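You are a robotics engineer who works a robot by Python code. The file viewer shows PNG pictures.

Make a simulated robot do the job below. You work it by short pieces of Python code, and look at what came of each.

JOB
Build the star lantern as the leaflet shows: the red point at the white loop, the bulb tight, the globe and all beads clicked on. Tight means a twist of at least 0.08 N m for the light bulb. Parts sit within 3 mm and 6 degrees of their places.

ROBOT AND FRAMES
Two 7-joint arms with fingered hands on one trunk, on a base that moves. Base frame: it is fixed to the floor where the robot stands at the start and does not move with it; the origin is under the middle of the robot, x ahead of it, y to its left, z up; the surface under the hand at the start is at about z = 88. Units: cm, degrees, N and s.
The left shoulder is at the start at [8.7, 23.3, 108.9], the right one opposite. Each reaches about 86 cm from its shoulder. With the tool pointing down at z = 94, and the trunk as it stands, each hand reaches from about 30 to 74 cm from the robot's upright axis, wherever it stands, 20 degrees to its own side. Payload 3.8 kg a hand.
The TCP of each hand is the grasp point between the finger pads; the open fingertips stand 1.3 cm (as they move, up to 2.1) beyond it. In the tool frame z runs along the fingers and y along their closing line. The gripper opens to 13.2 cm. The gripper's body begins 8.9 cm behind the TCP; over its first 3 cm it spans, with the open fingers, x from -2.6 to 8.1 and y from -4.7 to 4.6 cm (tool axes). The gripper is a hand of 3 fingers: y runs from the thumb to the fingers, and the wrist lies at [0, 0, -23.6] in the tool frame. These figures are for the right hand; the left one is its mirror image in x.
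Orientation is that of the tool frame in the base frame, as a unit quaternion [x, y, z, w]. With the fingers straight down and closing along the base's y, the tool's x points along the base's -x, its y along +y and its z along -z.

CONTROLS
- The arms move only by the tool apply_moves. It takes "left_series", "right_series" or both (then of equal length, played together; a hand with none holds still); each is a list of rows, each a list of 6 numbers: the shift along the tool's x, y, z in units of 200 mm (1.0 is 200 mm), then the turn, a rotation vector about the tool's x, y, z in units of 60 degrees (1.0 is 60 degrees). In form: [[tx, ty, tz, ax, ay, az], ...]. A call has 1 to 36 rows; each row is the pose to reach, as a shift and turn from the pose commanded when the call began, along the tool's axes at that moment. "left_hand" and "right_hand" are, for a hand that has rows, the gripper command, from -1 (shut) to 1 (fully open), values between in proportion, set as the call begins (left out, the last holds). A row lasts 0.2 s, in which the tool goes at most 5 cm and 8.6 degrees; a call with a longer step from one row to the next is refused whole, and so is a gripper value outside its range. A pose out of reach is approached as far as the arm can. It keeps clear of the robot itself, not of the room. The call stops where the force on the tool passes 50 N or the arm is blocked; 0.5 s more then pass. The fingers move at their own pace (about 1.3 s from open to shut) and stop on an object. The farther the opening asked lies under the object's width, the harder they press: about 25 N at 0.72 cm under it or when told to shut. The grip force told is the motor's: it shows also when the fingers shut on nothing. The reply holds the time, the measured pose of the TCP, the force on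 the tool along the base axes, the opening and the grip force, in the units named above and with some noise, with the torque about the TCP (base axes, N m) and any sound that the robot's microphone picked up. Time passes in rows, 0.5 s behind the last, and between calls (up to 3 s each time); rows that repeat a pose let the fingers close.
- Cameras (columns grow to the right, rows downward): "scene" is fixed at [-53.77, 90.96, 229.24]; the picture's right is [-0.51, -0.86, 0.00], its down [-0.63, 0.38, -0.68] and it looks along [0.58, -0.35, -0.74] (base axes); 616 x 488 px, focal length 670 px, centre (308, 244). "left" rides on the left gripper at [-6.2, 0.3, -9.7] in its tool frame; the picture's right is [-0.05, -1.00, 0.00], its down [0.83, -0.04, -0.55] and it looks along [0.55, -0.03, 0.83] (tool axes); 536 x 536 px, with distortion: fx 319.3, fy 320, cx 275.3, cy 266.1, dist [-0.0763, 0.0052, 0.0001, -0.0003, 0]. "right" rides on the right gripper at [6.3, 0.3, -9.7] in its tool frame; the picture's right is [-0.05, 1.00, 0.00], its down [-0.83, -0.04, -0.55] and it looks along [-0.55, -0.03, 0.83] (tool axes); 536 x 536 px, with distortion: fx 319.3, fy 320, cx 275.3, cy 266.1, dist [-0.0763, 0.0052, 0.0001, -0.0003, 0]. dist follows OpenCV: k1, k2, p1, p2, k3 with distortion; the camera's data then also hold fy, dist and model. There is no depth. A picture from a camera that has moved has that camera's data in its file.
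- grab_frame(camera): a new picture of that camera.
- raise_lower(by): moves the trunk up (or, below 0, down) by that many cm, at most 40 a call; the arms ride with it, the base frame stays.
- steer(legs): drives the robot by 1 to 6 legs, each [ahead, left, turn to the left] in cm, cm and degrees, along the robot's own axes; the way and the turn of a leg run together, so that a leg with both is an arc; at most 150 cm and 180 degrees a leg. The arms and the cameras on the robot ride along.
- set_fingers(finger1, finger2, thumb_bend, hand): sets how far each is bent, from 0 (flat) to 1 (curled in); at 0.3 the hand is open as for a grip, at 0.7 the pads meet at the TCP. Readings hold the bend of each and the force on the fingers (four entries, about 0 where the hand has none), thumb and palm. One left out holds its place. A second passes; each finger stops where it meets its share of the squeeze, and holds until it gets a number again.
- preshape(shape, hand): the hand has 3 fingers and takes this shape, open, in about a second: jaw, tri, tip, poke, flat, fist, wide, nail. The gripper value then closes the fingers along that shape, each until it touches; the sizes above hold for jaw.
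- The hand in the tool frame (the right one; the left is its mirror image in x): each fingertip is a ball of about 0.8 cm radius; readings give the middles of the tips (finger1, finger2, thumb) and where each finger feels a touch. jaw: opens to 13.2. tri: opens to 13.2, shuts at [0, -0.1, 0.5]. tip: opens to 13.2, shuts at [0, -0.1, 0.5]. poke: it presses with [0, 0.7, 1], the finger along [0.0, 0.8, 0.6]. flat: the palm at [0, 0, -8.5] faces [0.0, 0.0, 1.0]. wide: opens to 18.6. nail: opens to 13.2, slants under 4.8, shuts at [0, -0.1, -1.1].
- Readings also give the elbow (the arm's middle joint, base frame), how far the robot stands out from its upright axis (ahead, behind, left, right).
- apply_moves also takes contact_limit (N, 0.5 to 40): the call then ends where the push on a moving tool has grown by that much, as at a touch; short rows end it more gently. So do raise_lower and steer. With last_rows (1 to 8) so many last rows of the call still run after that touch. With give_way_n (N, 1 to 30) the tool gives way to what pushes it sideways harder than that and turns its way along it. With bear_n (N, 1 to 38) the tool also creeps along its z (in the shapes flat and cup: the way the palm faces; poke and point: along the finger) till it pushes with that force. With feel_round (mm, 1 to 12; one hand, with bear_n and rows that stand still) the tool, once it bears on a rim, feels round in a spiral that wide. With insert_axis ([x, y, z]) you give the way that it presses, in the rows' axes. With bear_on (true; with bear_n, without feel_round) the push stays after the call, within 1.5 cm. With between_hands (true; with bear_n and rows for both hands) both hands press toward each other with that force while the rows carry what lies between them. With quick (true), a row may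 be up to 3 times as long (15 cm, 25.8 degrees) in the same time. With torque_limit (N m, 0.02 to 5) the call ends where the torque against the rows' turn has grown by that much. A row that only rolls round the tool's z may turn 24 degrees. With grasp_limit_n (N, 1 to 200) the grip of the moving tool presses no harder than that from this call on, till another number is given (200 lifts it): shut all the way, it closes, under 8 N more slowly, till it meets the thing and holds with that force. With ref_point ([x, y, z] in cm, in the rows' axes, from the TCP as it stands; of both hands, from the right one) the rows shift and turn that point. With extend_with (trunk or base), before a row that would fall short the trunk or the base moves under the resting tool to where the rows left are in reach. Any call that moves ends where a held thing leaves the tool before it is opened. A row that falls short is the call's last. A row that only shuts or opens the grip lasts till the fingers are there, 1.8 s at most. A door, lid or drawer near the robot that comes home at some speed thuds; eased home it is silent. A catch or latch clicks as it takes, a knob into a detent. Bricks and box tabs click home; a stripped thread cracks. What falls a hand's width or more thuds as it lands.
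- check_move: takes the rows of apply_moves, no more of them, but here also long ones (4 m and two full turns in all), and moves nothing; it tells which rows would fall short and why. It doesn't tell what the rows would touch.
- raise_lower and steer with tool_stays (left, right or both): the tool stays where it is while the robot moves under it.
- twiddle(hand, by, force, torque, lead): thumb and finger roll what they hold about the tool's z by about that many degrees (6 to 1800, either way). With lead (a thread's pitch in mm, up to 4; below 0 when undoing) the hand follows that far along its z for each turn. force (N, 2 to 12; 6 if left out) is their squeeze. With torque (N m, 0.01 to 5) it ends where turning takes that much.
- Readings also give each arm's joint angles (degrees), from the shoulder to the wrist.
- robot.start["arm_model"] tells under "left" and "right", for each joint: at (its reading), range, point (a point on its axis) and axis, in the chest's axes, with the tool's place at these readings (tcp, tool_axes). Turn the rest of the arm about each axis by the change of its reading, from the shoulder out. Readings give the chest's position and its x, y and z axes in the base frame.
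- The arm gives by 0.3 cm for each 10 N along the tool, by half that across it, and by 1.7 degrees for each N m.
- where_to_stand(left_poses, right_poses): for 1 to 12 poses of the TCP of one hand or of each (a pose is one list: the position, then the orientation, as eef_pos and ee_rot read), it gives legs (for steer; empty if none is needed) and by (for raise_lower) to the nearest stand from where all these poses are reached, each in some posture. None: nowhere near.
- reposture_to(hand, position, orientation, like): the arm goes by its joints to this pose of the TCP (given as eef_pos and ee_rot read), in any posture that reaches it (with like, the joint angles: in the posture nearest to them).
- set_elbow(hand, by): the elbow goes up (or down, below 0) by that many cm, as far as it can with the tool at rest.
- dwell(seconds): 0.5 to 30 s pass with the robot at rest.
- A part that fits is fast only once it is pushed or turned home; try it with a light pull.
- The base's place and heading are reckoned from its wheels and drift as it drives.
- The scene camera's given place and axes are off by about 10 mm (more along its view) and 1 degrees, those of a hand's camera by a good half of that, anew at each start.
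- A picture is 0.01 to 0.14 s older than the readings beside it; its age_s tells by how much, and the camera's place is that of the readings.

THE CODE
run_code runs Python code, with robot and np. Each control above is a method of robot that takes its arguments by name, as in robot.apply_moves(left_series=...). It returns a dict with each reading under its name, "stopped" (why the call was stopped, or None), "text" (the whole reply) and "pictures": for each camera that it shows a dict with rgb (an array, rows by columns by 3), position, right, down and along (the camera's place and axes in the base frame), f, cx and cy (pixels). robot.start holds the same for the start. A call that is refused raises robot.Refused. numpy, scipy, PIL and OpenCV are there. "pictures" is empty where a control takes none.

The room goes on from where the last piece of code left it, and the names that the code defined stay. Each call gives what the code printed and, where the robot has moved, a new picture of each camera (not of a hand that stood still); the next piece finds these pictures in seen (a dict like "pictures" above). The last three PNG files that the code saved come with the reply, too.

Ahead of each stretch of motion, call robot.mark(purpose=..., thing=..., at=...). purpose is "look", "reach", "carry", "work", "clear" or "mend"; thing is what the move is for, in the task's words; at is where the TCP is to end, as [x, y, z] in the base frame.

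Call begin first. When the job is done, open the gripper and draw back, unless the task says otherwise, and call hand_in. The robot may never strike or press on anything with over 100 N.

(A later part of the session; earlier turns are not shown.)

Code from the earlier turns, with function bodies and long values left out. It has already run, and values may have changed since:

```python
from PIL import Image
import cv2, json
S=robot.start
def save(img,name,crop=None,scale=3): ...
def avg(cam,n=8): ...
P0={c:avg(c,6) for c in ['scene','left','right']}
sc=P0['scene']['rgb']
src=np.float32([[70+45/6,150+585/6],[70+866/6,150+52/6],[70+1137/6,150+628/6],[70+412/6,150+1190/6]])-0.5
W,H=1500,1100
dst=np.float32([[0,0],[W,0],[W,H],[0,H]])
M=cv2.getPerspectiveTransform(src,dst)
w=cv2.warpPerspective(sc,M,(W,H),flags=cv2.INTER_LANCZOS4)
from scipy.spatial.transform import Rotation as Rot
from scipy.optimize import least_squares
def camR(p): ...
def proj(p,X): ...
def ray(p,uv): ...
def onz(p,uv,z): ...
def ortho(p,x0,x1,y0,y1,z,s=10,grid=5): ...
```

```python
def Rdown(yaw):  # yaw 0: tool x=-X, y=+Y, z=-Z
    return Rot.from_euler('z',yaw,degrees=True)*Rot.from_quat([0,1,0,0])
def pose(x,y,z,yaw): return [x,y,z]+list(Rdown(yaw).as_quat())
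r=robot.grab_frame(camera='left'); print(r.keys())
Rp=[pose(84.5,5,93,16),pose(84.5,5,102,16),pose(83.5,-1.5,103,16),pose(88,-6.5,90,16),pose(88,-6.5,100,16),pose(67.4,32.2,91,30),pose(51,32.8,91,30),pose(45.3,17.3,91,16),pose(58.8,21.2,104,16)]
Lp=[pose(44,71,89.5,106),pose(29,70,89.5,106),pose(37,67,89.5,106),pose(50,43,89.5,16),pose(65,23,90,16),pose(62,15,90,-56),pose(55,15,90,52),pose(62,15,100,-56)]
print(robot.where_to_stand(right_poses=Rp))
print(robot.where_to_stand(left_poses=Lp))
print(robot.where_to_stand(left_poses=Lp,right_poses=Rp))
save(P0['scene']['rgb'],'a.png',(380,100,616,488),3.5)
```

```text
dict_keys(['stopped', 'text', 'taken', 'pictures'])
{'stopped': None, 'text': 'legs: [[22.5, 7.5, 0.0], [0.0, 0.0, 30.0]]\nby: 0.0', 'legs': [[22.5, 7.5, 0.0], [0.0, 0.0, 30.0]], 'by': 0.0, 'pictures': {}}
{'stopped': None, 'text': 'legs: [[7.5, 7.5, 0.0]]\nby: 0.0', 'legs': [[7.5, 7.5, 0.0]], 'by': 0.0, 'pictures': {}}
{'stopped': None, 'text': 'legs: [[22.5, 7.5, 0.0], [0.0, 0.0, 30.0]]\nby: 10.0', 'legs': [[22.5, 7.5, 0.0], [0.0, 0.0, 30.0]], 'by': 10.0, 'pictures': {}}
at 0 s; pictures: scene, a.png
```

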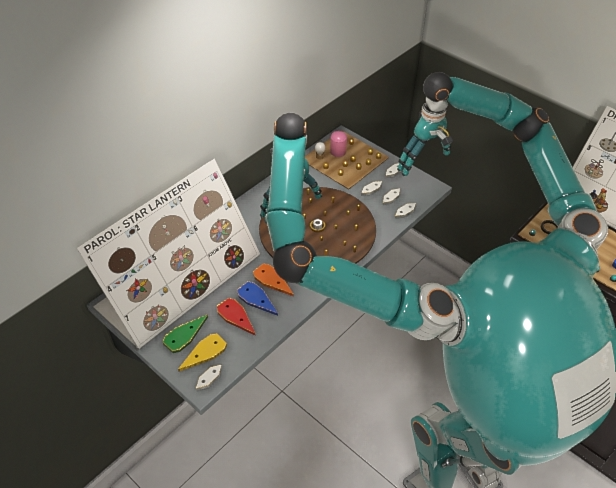

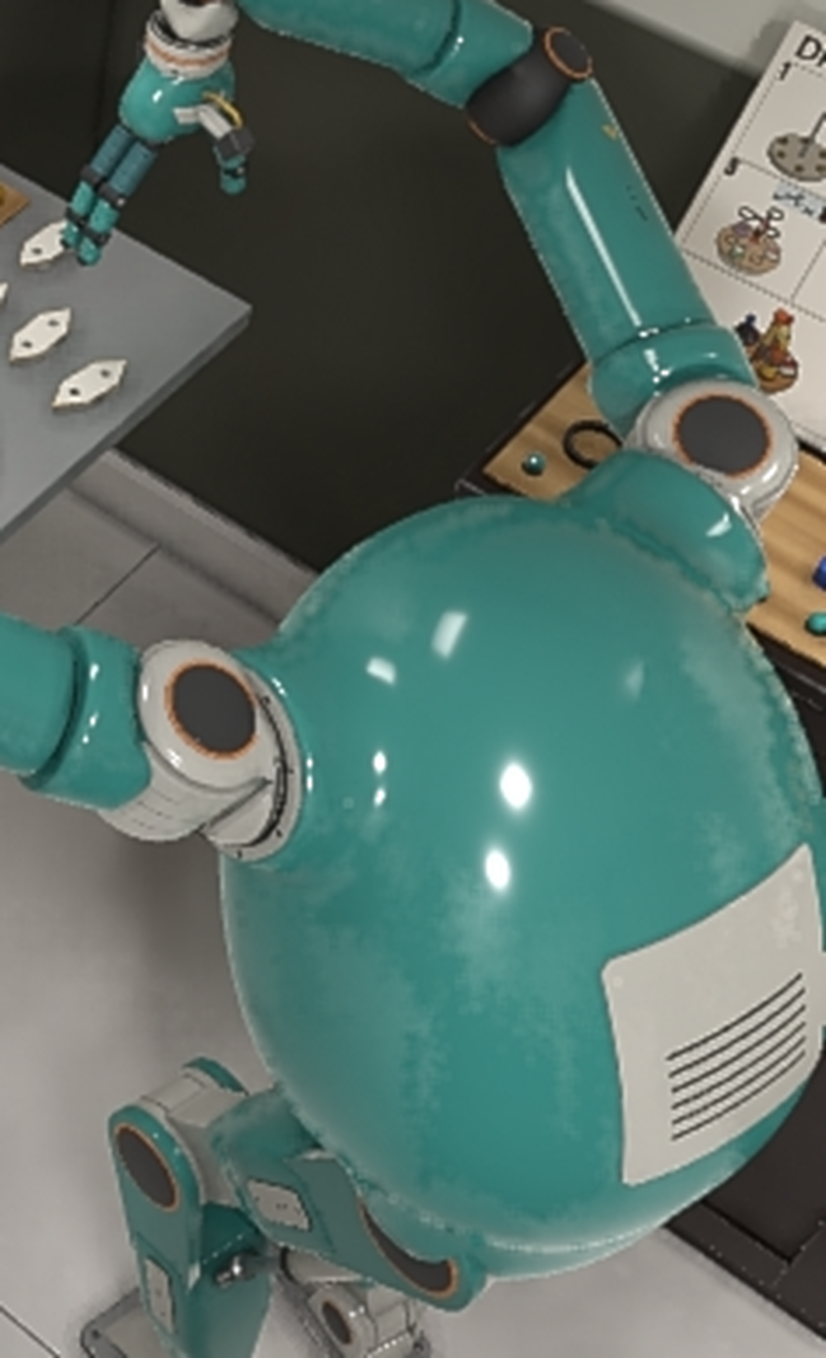

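```python
AM=S['arm_model']
def fk(hand,q):
    m=AM[hand]; R=np.eye(3); t=np.zeros(3); pts=[]
    for i in range(7):
        p=np.array(m['point'][i]); a=np.array(m['axis'][i]); a=a/np.linalg.norm(a)
        pts.append(R@p+t)
        Ri=Rot.from_rotvec(a*np.radians(q[i]-m['at'][i])).as_matrix()
        t=R@(p-Ri@p)+t; R=R@Ri
    return R@np.array(m['tcp'])+t, R@np.array(m['tool_axes']).T, pts
Cp=np.array(S['chest position']); CR=np.array(S['chest axes']).T
for h in ['left','right']:
    p,R,pts=fk(h,AM[h]['at']); print(h,Cp+CR@p,np.round(CR@R,2).tolist(),Cp+CR@pts[3],Cp+CR@pts[1])
def ik(hand,P,Rw,stand,q0=None,Cp=Cp,CR=CR):
    Rb=Rot.from_euler('z',stand[2],degrees=True).as_matrix(); tb=np.array([stand[0],stand[1],0])
    pc=CR.T@(Rb.T@(np.array(P)-tb)-Cp); Rc=CR.T@Rb.T@Rw.as_matrix()
    rg=np.array(AM[hand]['range']); mid=rg.mean(1); hw=(rg[:,1]-rg[:,0])/2
    def f(q):
        p,R,_=fk(hand,q)
        return np.r_[(p-pc)*10,Rot.from_matrix(R@Rc.T).as_rotvec()*200,((q-mid)/hw)**6]
    q0=np.clip(AM[hand]['at'] if q0 is None else q0,rg[:,0]+1,rg[:,1]-1)
    s=least_squares(f,q0,bounds=(rg[:,0],rg[:,1]),max_nfev=60)
    el=Rb@(Cp+CR@fk(hand,s.x)[2][3])+tb
    return s.x,np.linalg.norm(s.fun[:6])/10,el
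print('wall right',onz(P0['scene'],[[410,258],[445,285]],0)[:, :2], onz(P0['right'],[[80,110],[118,168]],0)[:,:2])
print('cabinet corner',onz(P0['scene'],[[511,238]],75),onz(P0['scene'],[[511,238]],85),onz(P0['right'],[[190,12]],75),onz(P0['right'],[[190,12]],0))
np.set_printoptions(precision=2,suppress=True,linewidth=170)
for st in [(18,6,22)]:
    for h,L in [('right',Rp),('left',Lp)]:
        for p in L:
            q,e,el=ik(h,p[:3],Rot.from_quat(p[3:]),st)
            print(h,p[:3],np.round(q),round(e,2),np.round(el))
```

```text
left [ 50.278954  34.17     111.771272] [[-1.0, -0.0, 0.0], [-0.0, 1.0, -0.0], [-0.0, -0.0, -1.0]] [ 26.749228  46.69     121.812004] [  8.618868  23.19     108.869124]
right [ 50.105758  -7.43     108.229844] [[-1.0, 0.0, -0.0], [0.0, 1.0, 0.0], [0.0, -0.0, -1.0]] [ 38.423937 -31.52     118.533891] [  8.711737 -23.38     108.564691]
wall right [[ 96.1027723  -52.91368242]
 [ 75.42998259 -56.59362913]] [[ 53.82155304 -75.36021731]
 [ 75.02584262 -67.78575683]]
cabinet corner [[ 37.48997825 -38.2462565   75.        ]] [[ 31.57322655 -29.86929485  85.        ]] [[ 38.46825259 -15.98011067  75.        ]] [[ 29.25620563 -31.84703284   0.        ]]
right [84.5, 5, 93] [123.  65. -89.  73. 106. -89. -50.] 0.0 [ 66. -18. 116.]
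right [84.5, 5, 102] [137.  63. -98.  66. 114. -95. -54.] 0.0 [ 64. -17. 122.]
right [83.5, -1.5, 103] [ 140.   73. -102.   74.  115.  -95.  -56.] 0.0 [ 62. -22. 123.]
right [88, -6.5, 90] [116.  76. -87.  72. 104. -87. -63.] 0.0 [ 64. -25. 114.]
right [88, -6.5, 100] [ 135.   74. -103.   65.  113.  -93.  -68.] 0.0 [ 63. -23. 121.]
right [67.4, 32.2, 91] [131.  27. -91.  65. 110. -84. -35.] 0.0 [ 62.   3. 117.]
right [51, 32.8, 91] [134.  23. -84.  89. 107. -82.  -5.] 0.0 [ 61.   5. 118.]
right [45.3, 17.3, 91] [132.  42. -80. 129. 106. -80.  30.] 0.0 [ 65.  -5. 119.]
right [58.8, 21.2, 104] [143.  49. -83.  98. 120. -92.  -4.] 0.0 [ 62.  -8. 125.]
left [44, 71, 89.5] [112. 102. -90.  89. -75.  83.   5.] 0.0 [ 15.  62. 116.]
left [29, 70, 89.5] [ 94. 128. -81. 109. -70.  76.  -4.] 0.0 [  3.  57. 119.]
left [37, 67, 89.5] [ 79. 117. -60. 107. -71.  78.   8.] 0.0 [  8.  60. 118.]
left [50, 43, 89.5] [124.  83. -91. 122. -77.  80. -32.] 0.0 [ 26.  61. 118.]
left [65, 23, 90] [131.  39. -91.  89. -72.  80. -21.] 0.0 [ 45.  45. 118.]
left [62, 15, 90] [133.  30. -88.  91. -72.  80. -81.] 0.0 [ 47.  40. 118.]
left [55, 15, 90] [132.  36. -85. 108. -74.  79.  39.] 0.0 [ 46.  43. 119.]
left [62, 15, 100] [142.  32. -85.  85. -63.  88. -86.] 0.0 [ 45.  40. 123.]
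at 0 s; pictures: none, as the robot has not moved
```

```python
ps=P0['scene']
B=onz(ps,[[138.2,347.8],[259,254.2]],88.0)
e=(B[1]-B[0]);print(B,np.linalg.norm(e)); e/=np.linalg.norm(e)
for uv,b in [((77,247),B[0]),((213.8,158.4),B[1])]:
    d=ray(ps,uv)[0]; t=((b-ps['position'])@e)/(d@e); T=ps['position']+t*d; print(T,T-b,np.linalg.norm(T-b))
```

```text
[[49.37 78.86 88.  ]
 [61.62 38.06 88.  ]] 42.603085776009
[ 63.58  83.13 114.52] [14.21  4.27 26.52] 30.38939146573201
[ 75.85  42.33 114.66] [14.22  4.27 26.66] 30.513948870445844
at 0 s; pictures: none, as the robot has not moved
```

```python
robot.mark(purpose="reach",thing="light bulb",at=[67.2,17.9,108.3])
r=robot.steer(legs=[[18.8,2.5,22]])
print(r['text'])
```

```text
t: 1.9
left_eef_pos: [51.27, 56.38, 111.76]
left_ee_rot: [-0.193, 0.981, 0.0, -0.001]
left_contact_force: [1.2, 0.1, 0.7]
left_torque: [0.01, 0.0, -0.02]
left_opening: 13.18
left_grasp_force: 0.1
left_shape: jaw
left_bend: [0.3, 0.3, 0.3]
left_finger forces: [0.0, 0.0, 0.0, 0.0, 0.1, 0.1]
left_fingertips: [[-1.23, 7.44, 0.44], [1.31, 7.47, 0.51], [0.02, -7.46, 0.4]]
left_joint angles: [136.5, 83.2, -76.7, 82.4, -69.8, 115.2, -56.0]
left_elbow: [24.58, 58.97, 121.58]
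right_eef_pos: [66.82, 17.85, 108.18]
right_ee_rot: [-0.192, 0.981, 0.0, -0.001]
right_contact_force: [-0.7, -0.2, -1.0]
right_torque: [-0.01, 0.04, 0.06]
right_opening: 13.19
right_grasp_force: 0.0
right_shape: jaw
right_bend: [0.3, 0.3, 0.3]
right_finger forces: [0.0, 0.0, 0.1, 0.0, 0.0, 0.0]
right_fingertips: [[1.22, 7.42, 0.47], [-1.23, 7.45, 0.51], [0.01, -7.52, 0.39]]
right_joint angles: [127.4, 47.9, -56.9, 83.9, 104.6, -115.2, -19.7]
right_elbow: [65.06, -8.88, 118.88]
trunk travel left (down, up): [-37.5, 10.7]
robot x, y, heading: [17.53, 6.07, 22.0]
stands out: [59.1, 28.0, 53.5, 38.8]
chest position: [21.35, 7.38, 107.42]
chest axes: [[0.8268, 0.3364, -0.4509], [-0.377, 0.9262, -0.0002], [0.4175, 0.1701, 0.8926]]
at 2 s; pictures: scene, right, left
```

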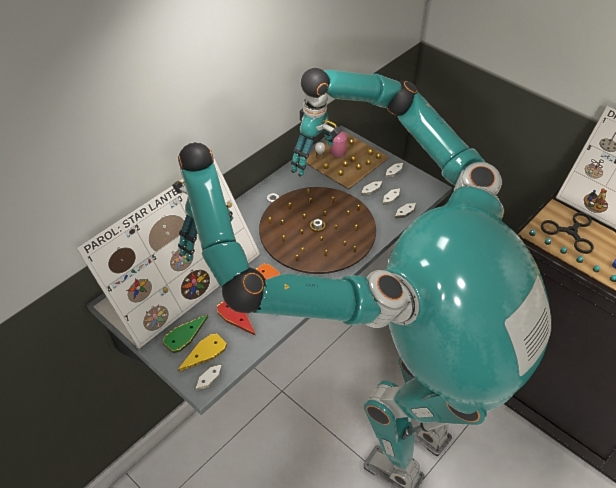

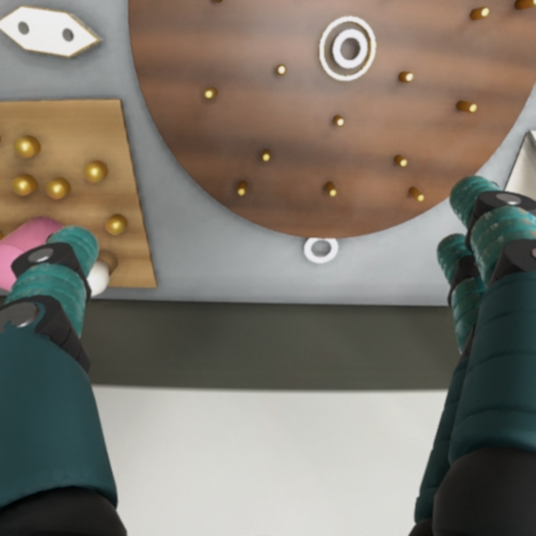

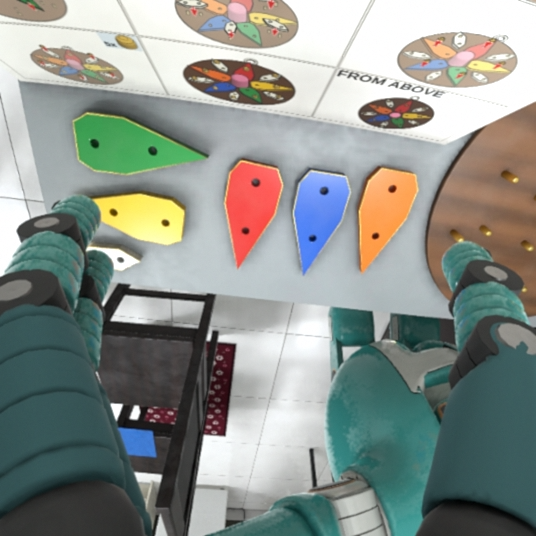

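```python
last=r
def avg(cam,n=4):
    fr=[];ps=[]
    for i in range(n):
        r=robot.grab_frame(camera=cam)
        p=r['pictures'][cam]; ps.append(p)
        fr.append(p['rgb'].astype(np.float32))
    q=dict(p); q['rgb']=np.clip(np.mean(fr,0)+.5,0,255).astype(np.uint8); q['cam']=cam
    q['position']=np.mean([p['position'] for p in ps],0)
    Rm=Rot.from_matrix(np.array([camR(p) for p in ps])).mean().as_matrix()
    q['right'],q['down'],q['along']=Rm.T
    q['spread']=np.std([p['position'] for p in ps],0)
    return q
P1={c:avg(c,6) for c in ['scene','left','right']}
for c in P1: print(c,P1[c]['position'],P1[c]['spread'])
print(seen['right']['position'],seen['left']['position'])
save(P1['left']['rgb'],'a.png',(0,0,536,290),3)
save(P1['right']['rgb'],'b.png',(0,0,536,310),3)
save(P1['scene']['rgb'],'c.png',(240,110,440,290),7)
```

```text
scene [-53.77  90.96 229.24] [0. 0. 0.]
left [ 56.8   59.1  121.67] [0. 0. 0.]
right [ 60.96  15.85 117.97] [0. 0. 0.]
[ 60.96  15.85 117.97] [ 56.8   59.1  121.67]
at 2 s; pictures: a.png, b.png, c.png
```

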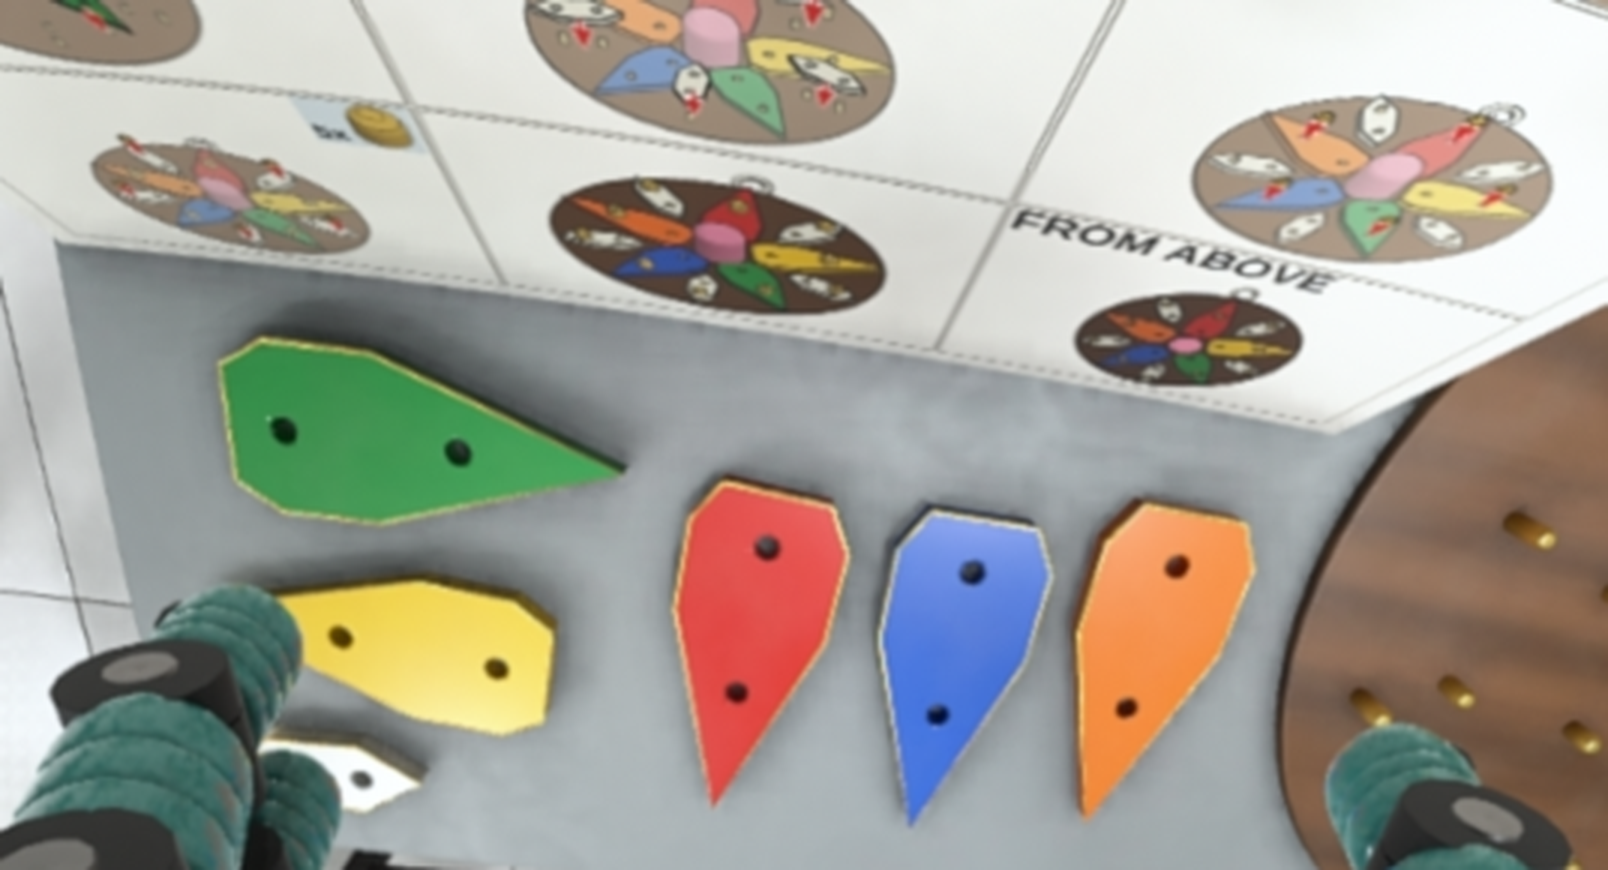

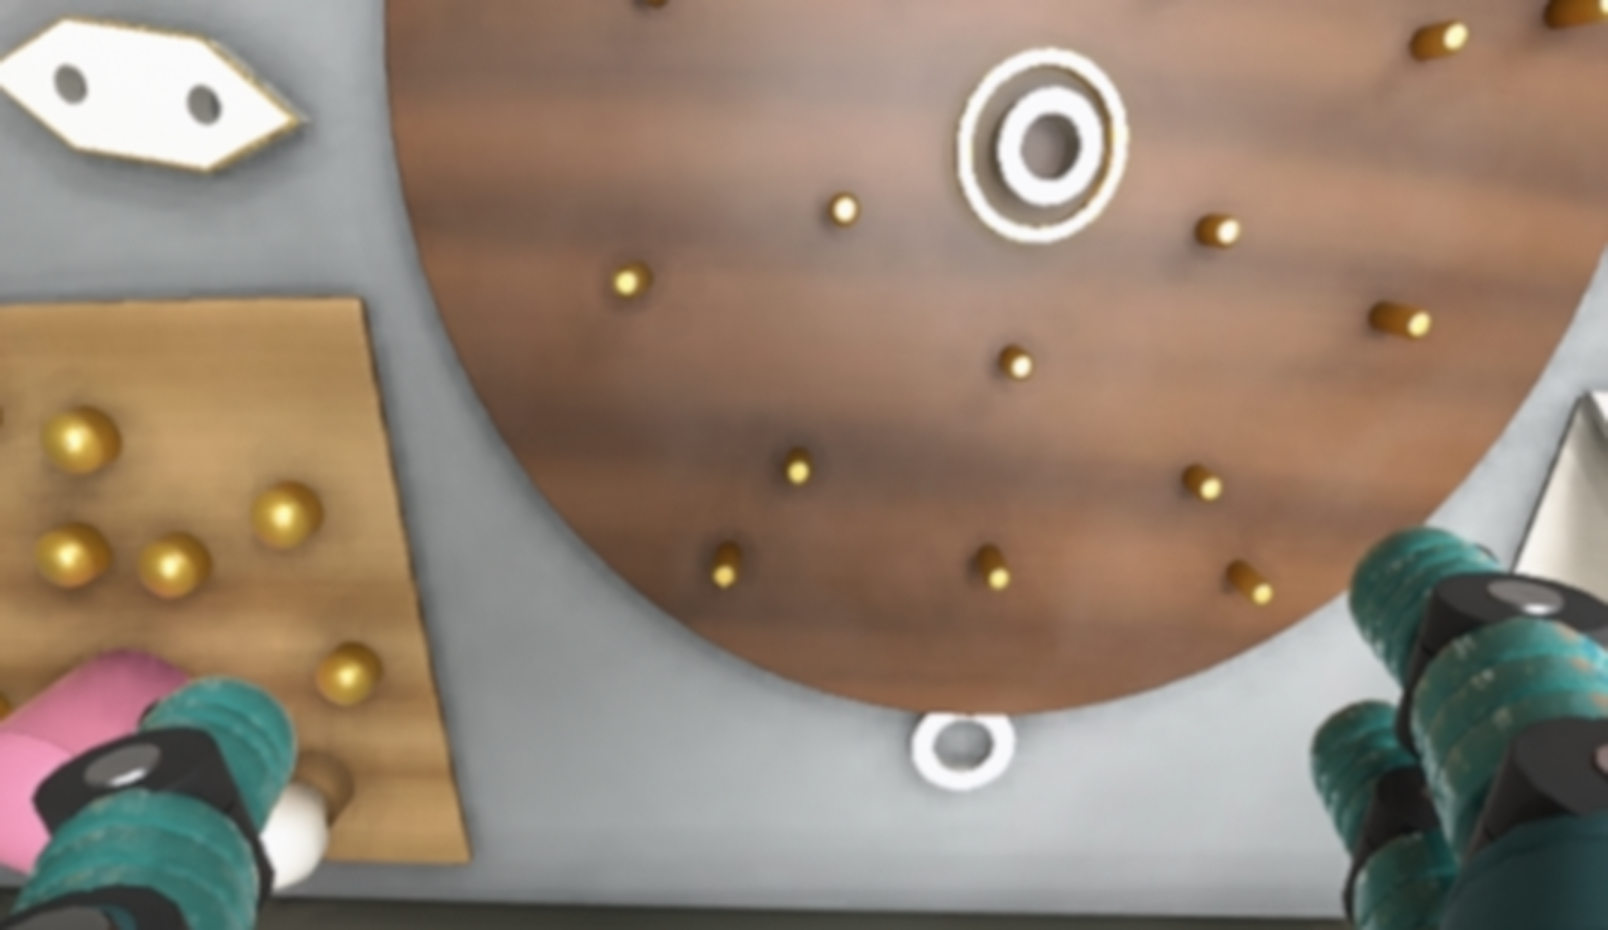

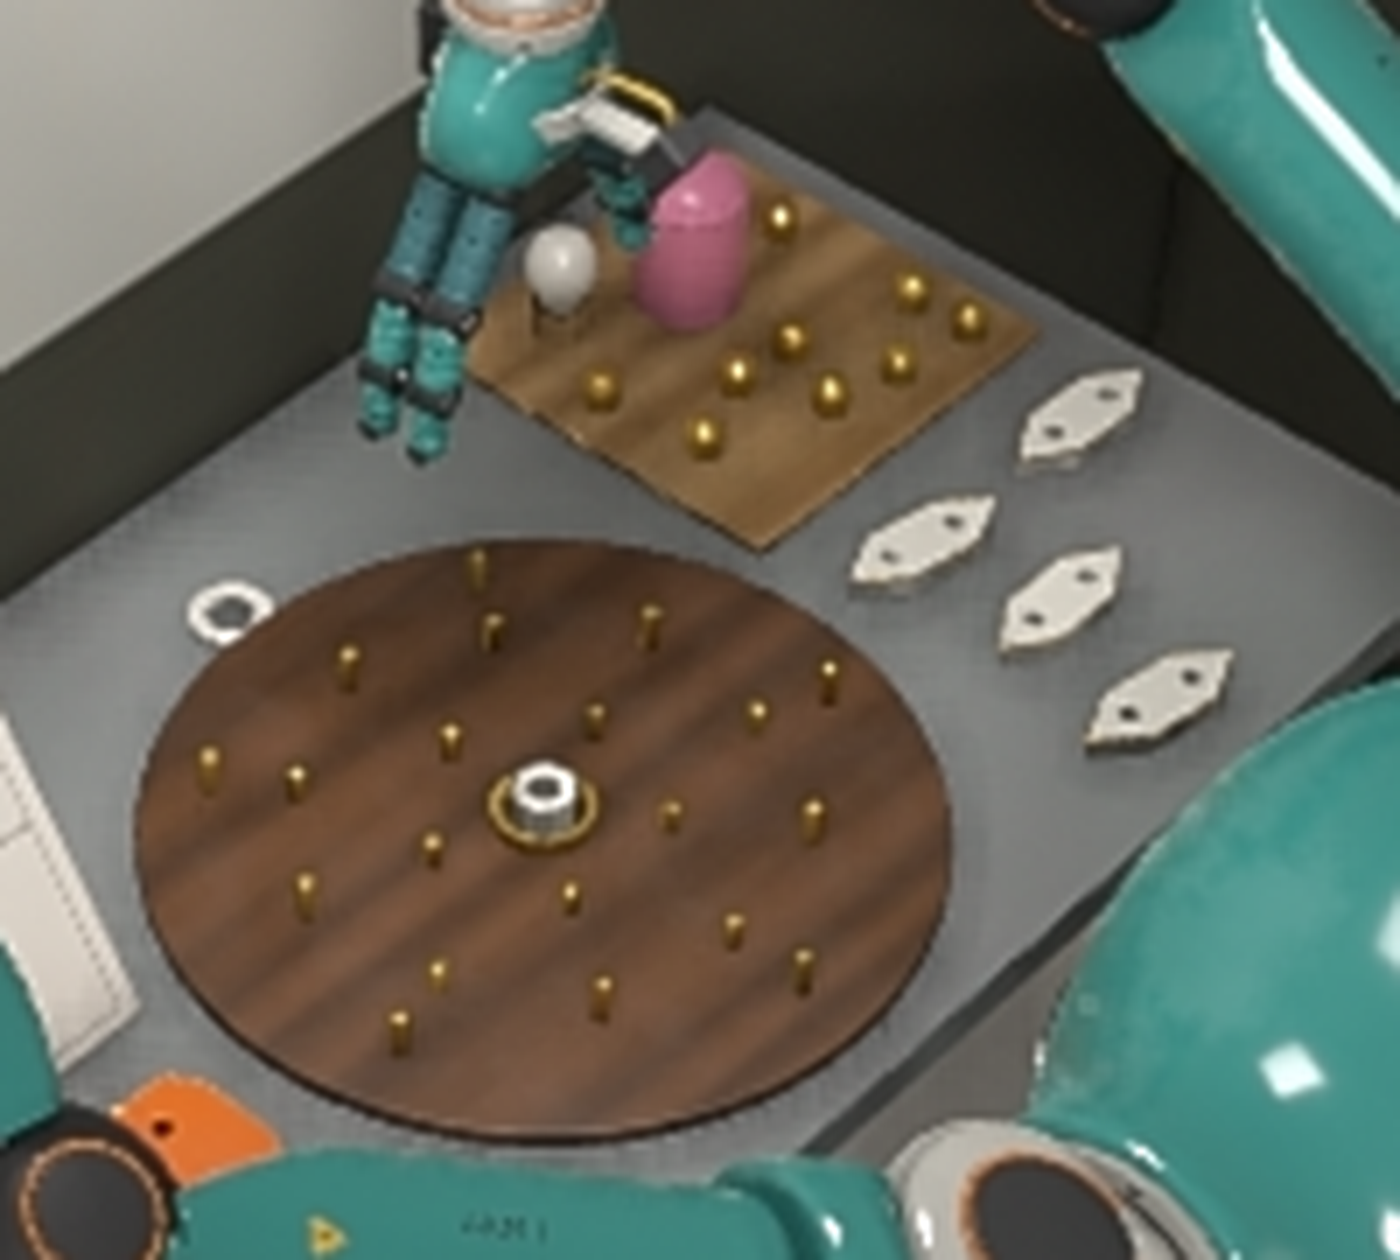

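```python
VIEWS=[]
def addview(name,p,cam,epoch=1):
    v=dict(name=name,p=p,cam=cam,epoch=epoch,obs={}); VIEWS.append(v); return v
V={}
for c in ['scene','left','right']:
    if c!='scene': V[c+'0']=addview(c+'0',P0[c],c,0)
    V[c+'1']=addview(c+'1',P1[c],c,1)
def blob(img,uv,rad,kind,iters=3):
    # subpixel centroid of a bright (pin top) or dark (hole) spot
    g=img.astype(np.float32)
    uv=np.array(uv,float)
    for it in range(iters):
        R=int(np.ceil(rad*1.9))+1
        x0,y0=int(round(uv[0]))-R,int(round(uv[1]))-R
        if x0<0 or y0<0 or x0+2*R>=g.shape[1] or y0+2*R>=g.shape[0]: return None
        w=g[y0:y0+2*R+1,x0:x0+2*R+1]
        yy,xx=np.mgrid[y0:y0+2*R+1,x0:x0+2*R+1]
        rr=np.hypot(xx-uv[0],yy-uv[1])
        if kind=='bright':
            s=w[...,1]*0.6+w[...,0]*0.4
            m=rr<rad*1.6; hi=s[m].max(); lo=np.median(s[m&(rr>rad*1.2)])
            wt=np.clip((s-(lo+0.45*(hi-lo)))/(0.3*(hi-lo)+1e-6),0,1)*m
        else:
            s=w.max(2)
            bg=np.median(s[(rr>rad*1.4)&(rr<rad*1.9)]); lo=np.percentile(s[rr<rad*.8],60)
            wt=np.clip(((bg-s)/(bg-lo+1e-6)-0.25)/0.4,0,1)*(rr<rad*1.55)
        if wt.sum()<=0: return None
        uv=np.array([(wt*xx).sum(),(wt*yy).sum()])/wt.sum()
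    return uv
def z2(x,y,s,o=(0,0)): return (o[0]+x/s-.5,o[1]+y/s-.5)
man={'right1':dict(a0=z2(1021,365,3),b0=z2(998,578,3),a1=z2(1227,231,3),b1=z2(1419,324,3),a4=z2(845,209,3),b4=z2(626,283,3),c0=z2(1210,488,3),d0=z2(1262,593,3),c4=z2(798,471,3),d4=z2(723,575,3),c1=z2(1455,37,3)),
'left0':dict(a1=z2(934,88,2.5),b1=z2(762,65,2.5),a2=z2(999,258,2.5),b2=z2(922,406,2.5),a3=z2(1164,224,2.5),b3=z2(1252,339,2.5),a4=z2(1227,29,2.5),c1=z2(816,268,2.5),d1=z2(730,323,2.5),c2=z2(1080,400,2.5),d2=z2(1083,490,2.5)),
'right0':dict(d3=z2(961,501,4,(190,100)),b3=(487,152)),
'left1':dict(b1=z2(1546,539,3),c1=z2(1464,698,3),b2=z2(1590,743,3)),
'scene1':{k:z2(x,y,7,(240,110)) for k,(x,y) in dict(a0=(450,735),b0=(349,655),a1=(433,845),b1=(306,883),a2=(570,891),b2=(603,984),a3=(670,808),b3=(813,808),a4=(595,713),b4=(651,615),c0=(296,775),d0=(210,756),c1=(437,970),d1=(399,1019),c2=(734,923),d2=(803,959),c3=(757,711),d3=(829,672),c4=(493,623),d4=(478,556)).items()}}
for vn,d in man.items():
    for k,uv in d.items():
        if vn=='scene1': V[vn]['obs'][k]=np.array(uv); continue
        b=blob(V[vn]['p']['rgb'],uv,3.2,'bright'); V[vn]['obs'][k]=b; print(vn,k,b,b-uv)
holes={'left0':dict(orange_i=z2(465,270,2.5),orange_o=z2(515,418,2.5),blue_i=z2(307,356,2.5),blue_o=z2(368,490,2.5),red_i=z2(152,408,2.5)),
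'left1':dict(orange_i=z2(1177,567,3),orange_o=z2(1126,708,3),blue_i=z2(972,572,3),blue_o=z2(938,715,3),red_i=z2(767,547,3),red_o=z2(736,692,3),green_i=z2(284,431,3),green_o=z2(458,452,3),yellow_i=z2(496,668,3),yellow_o=z2(341,637,3),w0_r=z2(361,779,3)),
'right0':{k:z2(x,y,4,(190,100)) for k,(x,y) in dict(w1_r=(371,227),w1_l=(531,196),w2_r=(393,515),w2_l=(531,470),w3_r=(509,695),w3_l=(639,677),w4_r=(144,808),w4_l=(260,778)).items()},
'right1':dict(w3_r=z2(70,84,3),w3_l=z2(204,104,3))}
for vn,d in holes.items():
    for k,uv in d.items():
        b=blob(V[vn]['p']['rgb'],uv,4.5,'dark'); V[vn]['obs'][k]=b; print(vn,k,b,b-uv)
V['scene0']=addview('scene0',P0['scene'],'scene',1)
for k,(x,y) in dict(green_i=(621,1149),green_o=(728,1062),red_i=(944,937),red_o=(1029,1019),blue_i=(1064,837),blue_o=(1157,909),orange_i=(1158,727),yellow_i=(874,1156)).items():
    V['scene0']['obs'][k]=blob(P0['scene']['rgb'],z2(x,y,6,(70,150)),1.8,'dark')
for k,(x,y) in dict(w4_l=(1055,431),w4_r=(1107,394),w3_l=(890,555),w3_r=(953,522),w2_l=(1033,618),w2_r=(1087,575),w1_l=(1129,713),w1_r=(1191,677)).items():
    V['scene1']['obs'][k]=np.array(z2(x,y,7,(240,110)))
```

```text
right1 a0 [340.07 121.72] [0.24 0.55]
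right1 b0 [332.65 192.38] [0.48 0.22]
right1 a1 [409.13  76.59] [0.63 0.09]
right1 b1 [472.66 107.55] [0.16 0.05]
right1 a4 [281.34  69.31] [0.17 0.14]
right1 b4 [208.42  93.64] [ 0.25 -0.2 ]
right1 c0 [403.15 162.44] [0.32 0.28]
right1 d0 [420.46 197.48] [0.29 0.31]
right1 c4 [265.8  156.92] [0.3  0.42]
right1 d4 [241.02 191.43] [0.52 0.26]
right1 c1 [484.7  11.7] [ 0.2  -0.13]
left0 a1 [373.72  35.09] [0.62 0.39]
left0 b1 [304.97  25.65] [0.67 0.15]
left0 a2 [399.67 103.24] [0.57 0.54]
left0 b2 [368.45 163.29] [0.15 1.39]
left0 a3 [465.59  89.65] [0.49 0.55]
left0 b3 [500.08 135.74] [-0.22  0.64]
left0 a4 [490.01  11.53] [-0.29  0.43]
left0 c1 [325.89 107.6 ] [-0.01  0.9 ]
left0 d1 [291.75 130.12] [0.25 1.42]
left0 c2 [431.72 160.54] [0.22 1.04]
left0 d2 [432.92 196.15] [0.22 0.65]
right0 d3 [430.16 225.17] [0.41 0.42]
right0 b3 [486.18 142.9 ] [-0.82 -9.1 ]
left1 b1 [514.87 179.65] [0.04 0.48]
left1 c1 [487.97 232.99] [0.47 0.83]
Traceback (most recent call last):
  File "code10", line 40, in <module>
    b=blob(V[vn]['p']['rgb'],uv,3.2,'bright'); V[vn]['obs'][k]=b; print(vn,k,b,b-uv)
                                                                               ~^~~
TypeError: unsupported operand type(s) for -: 'NoneType' and 'tuple'
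at 2 s; pictures: none, as the robot has not moved
```

```python
G=dict(mount={'left':np.zeros(6),'right':np.zeros(6),'scene':np.zeros(6)},odo=np.zeros(3),
       board=np.array([58.8,21.2,16.,5.3,11.2,10.4,14.2,90.3,91.]),free={},vd={},zplate=88.8)
def corr(p,m,vd=None,odo=None):
    q=dict(p); R=camR(p); U,_,Vt=np.linalg.svd(R); R=U@Vt; pos=np.array(p['position'],float)
    if vd is not None:
        tcp=pos+R@np.array([0,0,11.5])
        dR=Rot.from_rotvec(np.radians(vd[3:])).as_matrix(); pos=tcp+dR@(pos-tcp)+vd[:3]; R=dR@R
    pos=pos+R@m[:3]; R=R@Rot.from_rotvec(np.radians(m[3:])).as_matrix()
    if odo is not None:
        Rz=Rot.from_euler('z',odo[2],degrees=True).as_matrix(); pos=Rz@pos+np.array([odo[0],odo[1],0]); R=Rz@R
    q['position']=pos; q['right'],q['down'],q['along']=R.T
    return q
def pin(name,b=None):
    b=G['board'] if b is None else b
    i='abcd'.index(name[0]); k=int(name[1]); an=np.radians(b[2]+72*k+(36 if i>1 else 0))
    return np.array([b[0]+b[3+i]*np.cos(an),b[1]+b[3+i]*np.sin(an),b[7+i%2]])
ispin=lambda k: len(k)==2 and k[0] in 'abcd' and k[1].isdigit()
def isplate(k): return k[-2:] in('_i','_o','_l','_r')
def cam(v):
    if 'obs' not in v: return corr(v,G['mount'][v['cam']])
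    return corr(v['p'],G['mount'][v['cam']],G['vd'].get(v['name']),G['odo'] if v['epoch']==0 else None)
EXTRA=[]   # extra residual functions of the unpacked state
def bundle(verbose=True):
    vs=[v for v in VIEWS if v['obs']]
    for v in vs:
        for k,uv in v['obs'].items():
            if not ispin(k) and k not in G['free']: G['free'][k]=onz(cam(v),uv,G['zplate'] if isplate(k) else 89.5)[0]
    fk_=[k for k in G['free'] if any(k in v['obs'] for v in vs)]; hv=[v['name'] for v in vs if v['cam']!='scene']
    x0=np.r_[G['mount']['left'],G['mount']['right'],G['mount']['scene'],G['odo'],G['board'],G['zplate'],np.ravel([G['free'][k] for k in fk_]),np.ravel([G['vd'].get(n,np.zeros(6)) for n in hv])]
    def un(x):
        g=dict(mount={'left':x[0:6],'right':x[6:12],'scene':x[12:18]},odo=x[18:21],board=x[21:30],zplate=x[30])
        o=31; g['free']={k:x[o+3*i:o+3*i+3] for i,k in enumerate(fk_)}; o+=3*len(fk_)
        g['vd']={n:x[o+6*i:o+6*i+6] for i,n in enumerate(hv)}; return g
    def res(x,rep=False):
        g=un(x); out=[]
        for v in vs:
            c=corr(v['p'],g['mount'][v['cam']],g['vd'].get(v['name']),g['odo'] if v['epoch']==0 else None)
            ks=list(v['obs']); X=np.array([pin(k,g['board']) if ispin(k) else g['free'][k] for k in ks])
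            e=proj(c,X)-np.array([v['obs'][k] for k in ks]); out.append(e.ravel()/(0.5 if v['cam']=='scene' else 0.35))
            if rep: print(v['name'],len(ks),'rms %.2f'%np.sqrt((e**2).mean()),[(k,np.round(a,1).tolist()) for k,a in zip(ks,e) if np.hypot(*a)>1], g['vd'].get(v['name']))
        for h in ['left','right']: out.append(g['mount'][h]/np.array([.4,.4,.4,.5,.5,.5]))
        out.append(g['mount']['scene']/np.array([1,1,2,1,1,1])); out.append(g['odo']/np.array([.7,.7,.7]))
        for n in hv: out.append(g['vd'][n]/np.array([.04,.04,.04,.08,.08,.08]))
        out.append(np.array([(g['free'][k][2]-g['zplate'])/0.02 if isplate(k) else (g['free'][k][2]-90)/20 for k in fk_]))
        for f in EXTRA: out.append(np.atleast_1d(f(g)))
        return np.concatenate(out)
    s=least_squares(res,x0,loss='soft_l1',f_scale=2.0,x_scale='jac',max_nfev=40)
    g=un(s.x); fr=dict(G['free']); fr.update(g['free']); G.update(g); G['free']=fr
    sd=np.sqrt(np.diag(np.linalg.pinv(s.jac.T@s.jac)))
    if verbose:
        res(s.x,True)
        for i,h in enumerate(['left','right','scene']): print(h,G['mount'][h],'sd',sd[6*i:6*i+6])
        print('odo',G['odo']); print('board',G['board'],'sd',sd[21:30]); print('zplate',G['zplate'],sd[30])
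bundle()
for k,v in G['free'].items(): print(k,v)
```

```text
Traceback (most recent call last):
  File "code11", line 55, in <module>
    bundle()
    ~~~~~~^^
  File "code11", line 48, in bundle
    s=least_squares(res,x0,loss='soft_l1',f_scale=2.0,x_scale='jac',max_nfev=40)
  File "code11", line 40, in res
    e=proj(c,X)-np.array([v['obs'][k] for k in ks]); out.append(e.ravel()/(0.5 if v['cam']=='scene' else 0.35))
                ~~~~~~~~^^^^^^^^^^^^^^^^^^^^^^^^^^^
ValueError: setting an array element with a sequence. The requested array has an inhomogeneous shape after 1 dimensions. The detected shape was (3,) + inhomogeneous part.
at 2 s; pictures: none, as the robot has not moved
```

```python
del V['left1']['obs']['b2']; del V['right0']['obs']['b3']
for k,uv in man['scene1'].items(): V['scene1']['obs'][k]=np.array(uv)
holes={'left0':dict(orange_i=z2(465,270,2.5),orange_o=z2(515,418,2.5),blue_i=z2(307,356,2.5),blue_o=z2(368,490,2.5),red_i=z2(152,408,2.5)),
'left1':dict(orange_i=z2(1177,567,3),orange_o=z2(1126,708,3),blue_i=z2(972,572,3),blue_o=z2(938,715,3),red_i=z2(767,547,3),red_o=z2(736,692,3),green_i=z2(284,431,3),green_o=z2(458,452,3),yellow_i=z2(496,668,3),yellow_o=z2(341,637,3),w0_r=z2(361,779,3)),
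'right0':{k:z2(x,y,4,(190,100)) for k,(x,y) in dict(w1_r=(371,227),w1_l=(531,196),w2_r=(393,515),w2_l=(531,470),w3_r=(509,695),w3_l=(639,677),w4_r=(144,808),w4_l=(260,778)).items()},
'right1':dict(w3_r=z2(70,84,3),w3_l=z2(204,104,3))}
for vn,d in holes.items():
    for k,uv in d.items():
        b=blob(V[vn]['p']['rgb'],uv,5.5 if vn=='right1' else 4.3,'dark'); V[vn]['obs'][k]=b; print(vn,k,b,b-uv)
V['scene0']=addview('scene0',P0['scene'],'scene',1)
for k,(x,y) in dict(green_i=(621,1149),green_o=(728,1062),red_i=(944,937),red_o=(1029,1019),blue_i=(1064,837),blue_o=(1157,909),orange_i=(1158,727),yellow_i=(874,1156)).items():
    V['scene0']['obs'][k]=blob(P0['scene']['rgb'],z2(x,y,6,(70,150)),1.8,'dark')
for k,(x,y) in dict(w4_l=(1055,431),w4_r=(1107,394),w3_l=(890,555),w3_r=(953,522),w2_l=(1033,618),w2_r=(1087,575),w1_l=(1129,713),w1_r=(1191,677)).items():
    V['scene1']['obs'][k]=np.array(z2(x,y,7,(240,110)))
bundle()
for k,v in G['free'].items(): print(k,v)
```

```text
left0 orange_i [185.39 107.76] [-0.11  0.26]
left0 orange_o [205.78 167.02] [0.28 0.32]
left0 blue_i [122.19 142.33] [-0.11  0.43]
left0 blue_o [146.84 195.81] [0.14 0.31]
left0 red_i [ 60.51 163.01] [0.21 0.31]
left1 orange_i [391.93 188.51] [0.1  0.01]
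left1 orange_o [375.09 235.57] [0.26 0.07]
left1 blue_i [323.8  190.56] [0.3  0.39]
left1 blue_o [312.21 237.91] [0.04 0.07]
left1 red_i [255.36 182.27] [0.19 0.44]
left1 red_o [245.1  230.42] [0.26 0.25]
left1 green_i [ 94.24 143.1 ] [ 0.07 -0.07]
left1 green_o [152.25 150.51] [0.08 0.34]
left1 yellow_i [165.09 222.49] [0.26 0.33]
left1 yellow_o [113.14 211.99] [-0.03  0.15]
left1 w0_r [120.13 259.48] [0.29 0.32]
right0 w1_r [282.24 156.19] [-0.01 -0.06]
right0 w1_l [322.33 148.6 ] [0.08 0.1 ]
right0 w2_r [288.   228.43] [0.25 0.18]
right0 w2_l [322.35 217.15] [0.1  0.15]
right0 w3_r [316.88 273.48] [0.13 0.23]
right0 w3_l [349.39 268.72] [ 0.14 -0.03]
right0 w4_r [225.64 301.83] [0.14 0.33]
right0 w4_l [254.66 294.4 ] [0.16 0.4 ]
right1 w3_r [23.07 27.6 ] [0.23 0.1 ]
right1 w3_l [67.62 34.52] [0.12 0.35]
scene1 28 rms 0.18 [] None
left0 16 rms 0.10 [] [-0.04  0.01  0.02 -0.03  0.06 -0.06]
left1 13 rms 0.05 [] [ 0.04  0.01 -0.02  0.04 -0.05  0.06]
right0 9 rms 0.08 [] [ 0.04 -0.01  0.01  0.   -0.05 -0.04]
right1 13 rms 0.11 [] [-0.04 -0.   -0.01 -0.02  0.06  0.02]
scene0 8 rms 0.09 [] None
left [ 0.02  0.02  0.07 -0.13  0.77  0.2 ] sd [0.32 0.3  0.29 0.22 0.21 0.27]
right [ 0.06  0.11  0.08  0.22 -0.14  0.63] sd [0.35 0.31 0.29 0.2  0.22 0.28]
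scene [ 0.29 -0.34  0.04 -0.98 -0.1  -0.24] sd [0.76 0.7  1.43 0.21 0.24 0.28]
odo [-0.08 -0.53  0.4 ]
board [58.32 20.92 16.71  5.19 10.99 10.2  13.8  90.23 90.83] sd [0.31 0.33 0.31 0.05 0.1  0.09 0.12 0.4  0.39]
zplate 89.09190914159052 0.39964248881353387
w4_l [ 66.73 -10.6   89.09]
w4_r [ 67.63 -14.1   89.09]
w3_l [63.79  0.09 89.09]
w3_r [64.2  -3.48 89.09]
w2_l [57.46 -3.05 89.09]
w2_r [58.51 -6.48 89.09]
w1_l [50.84 -3.19 89.09]
w1_r [51.32 -6.74 89.09]
orange_i [51.59 42.23 89.09]
orange_o [46.05 40.56 89.09]
blue_i [48.18 48.77 89.09]
blue_o [42.63 47.1  89.09]
red_i [45.9  55.72 89.09]
red_o [40.23 54.52 89.09]
green_i [42.95 72.   89.09]
green_o [44.61 66.42 89.09]
yellow_i [37.35 63.12 89.09]
yellow_o [36.18 68.82 89.09]
w0_r [30.13 66.91 89.09]
at 2 s; pictures: none, as the robot has not moved
```

```python
def tri(obs):
    A=np.zeros((3,3));b=np.zeros(3)
    for c,uv in obs:
        d=ray(c,uv)[0]; w=1/np.linalg.norm(c['position']-np.array([65,15,90]))**2*(c['f']**2); Pm=(np.eye(3)-np.outer(d,d))*w; A+=Pm; b+=Pm@c['position']
    X=np.linalg.solve(A,b)
    return X,[np.round(proj(c,X)[0]-uv,1).tolist() for c,uv in obs]
def montage(items,name,size=500):
    ims=[]
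    for img,crop in items:
        im=Image.fromarray(img).crop(crop); s=size/im.height
        ims.append(np.array(im.resize((int(im.width*s),size),Image.BICUBIC)))
    Image.fromarray(np.hstack(ims)).save(name)
montage([(P0['right']['rgb'],(300,355,400,440)),(P0['scene']['rgb'],(305,120,365,171))],'a.png',680)
montage([(P1['right']['rgb'],(305,5,390,90)),(P0['left']['rgb'],(390,0,475,85))],'b.png',680)
montage([(P1['scene']['rgb'],(300,210,334,244)),(P1['right']['rgb'],(0,125,170,295))],'c.png',680)
```

```text
at 2 s; pictures: a.png, b.png, c.png
```

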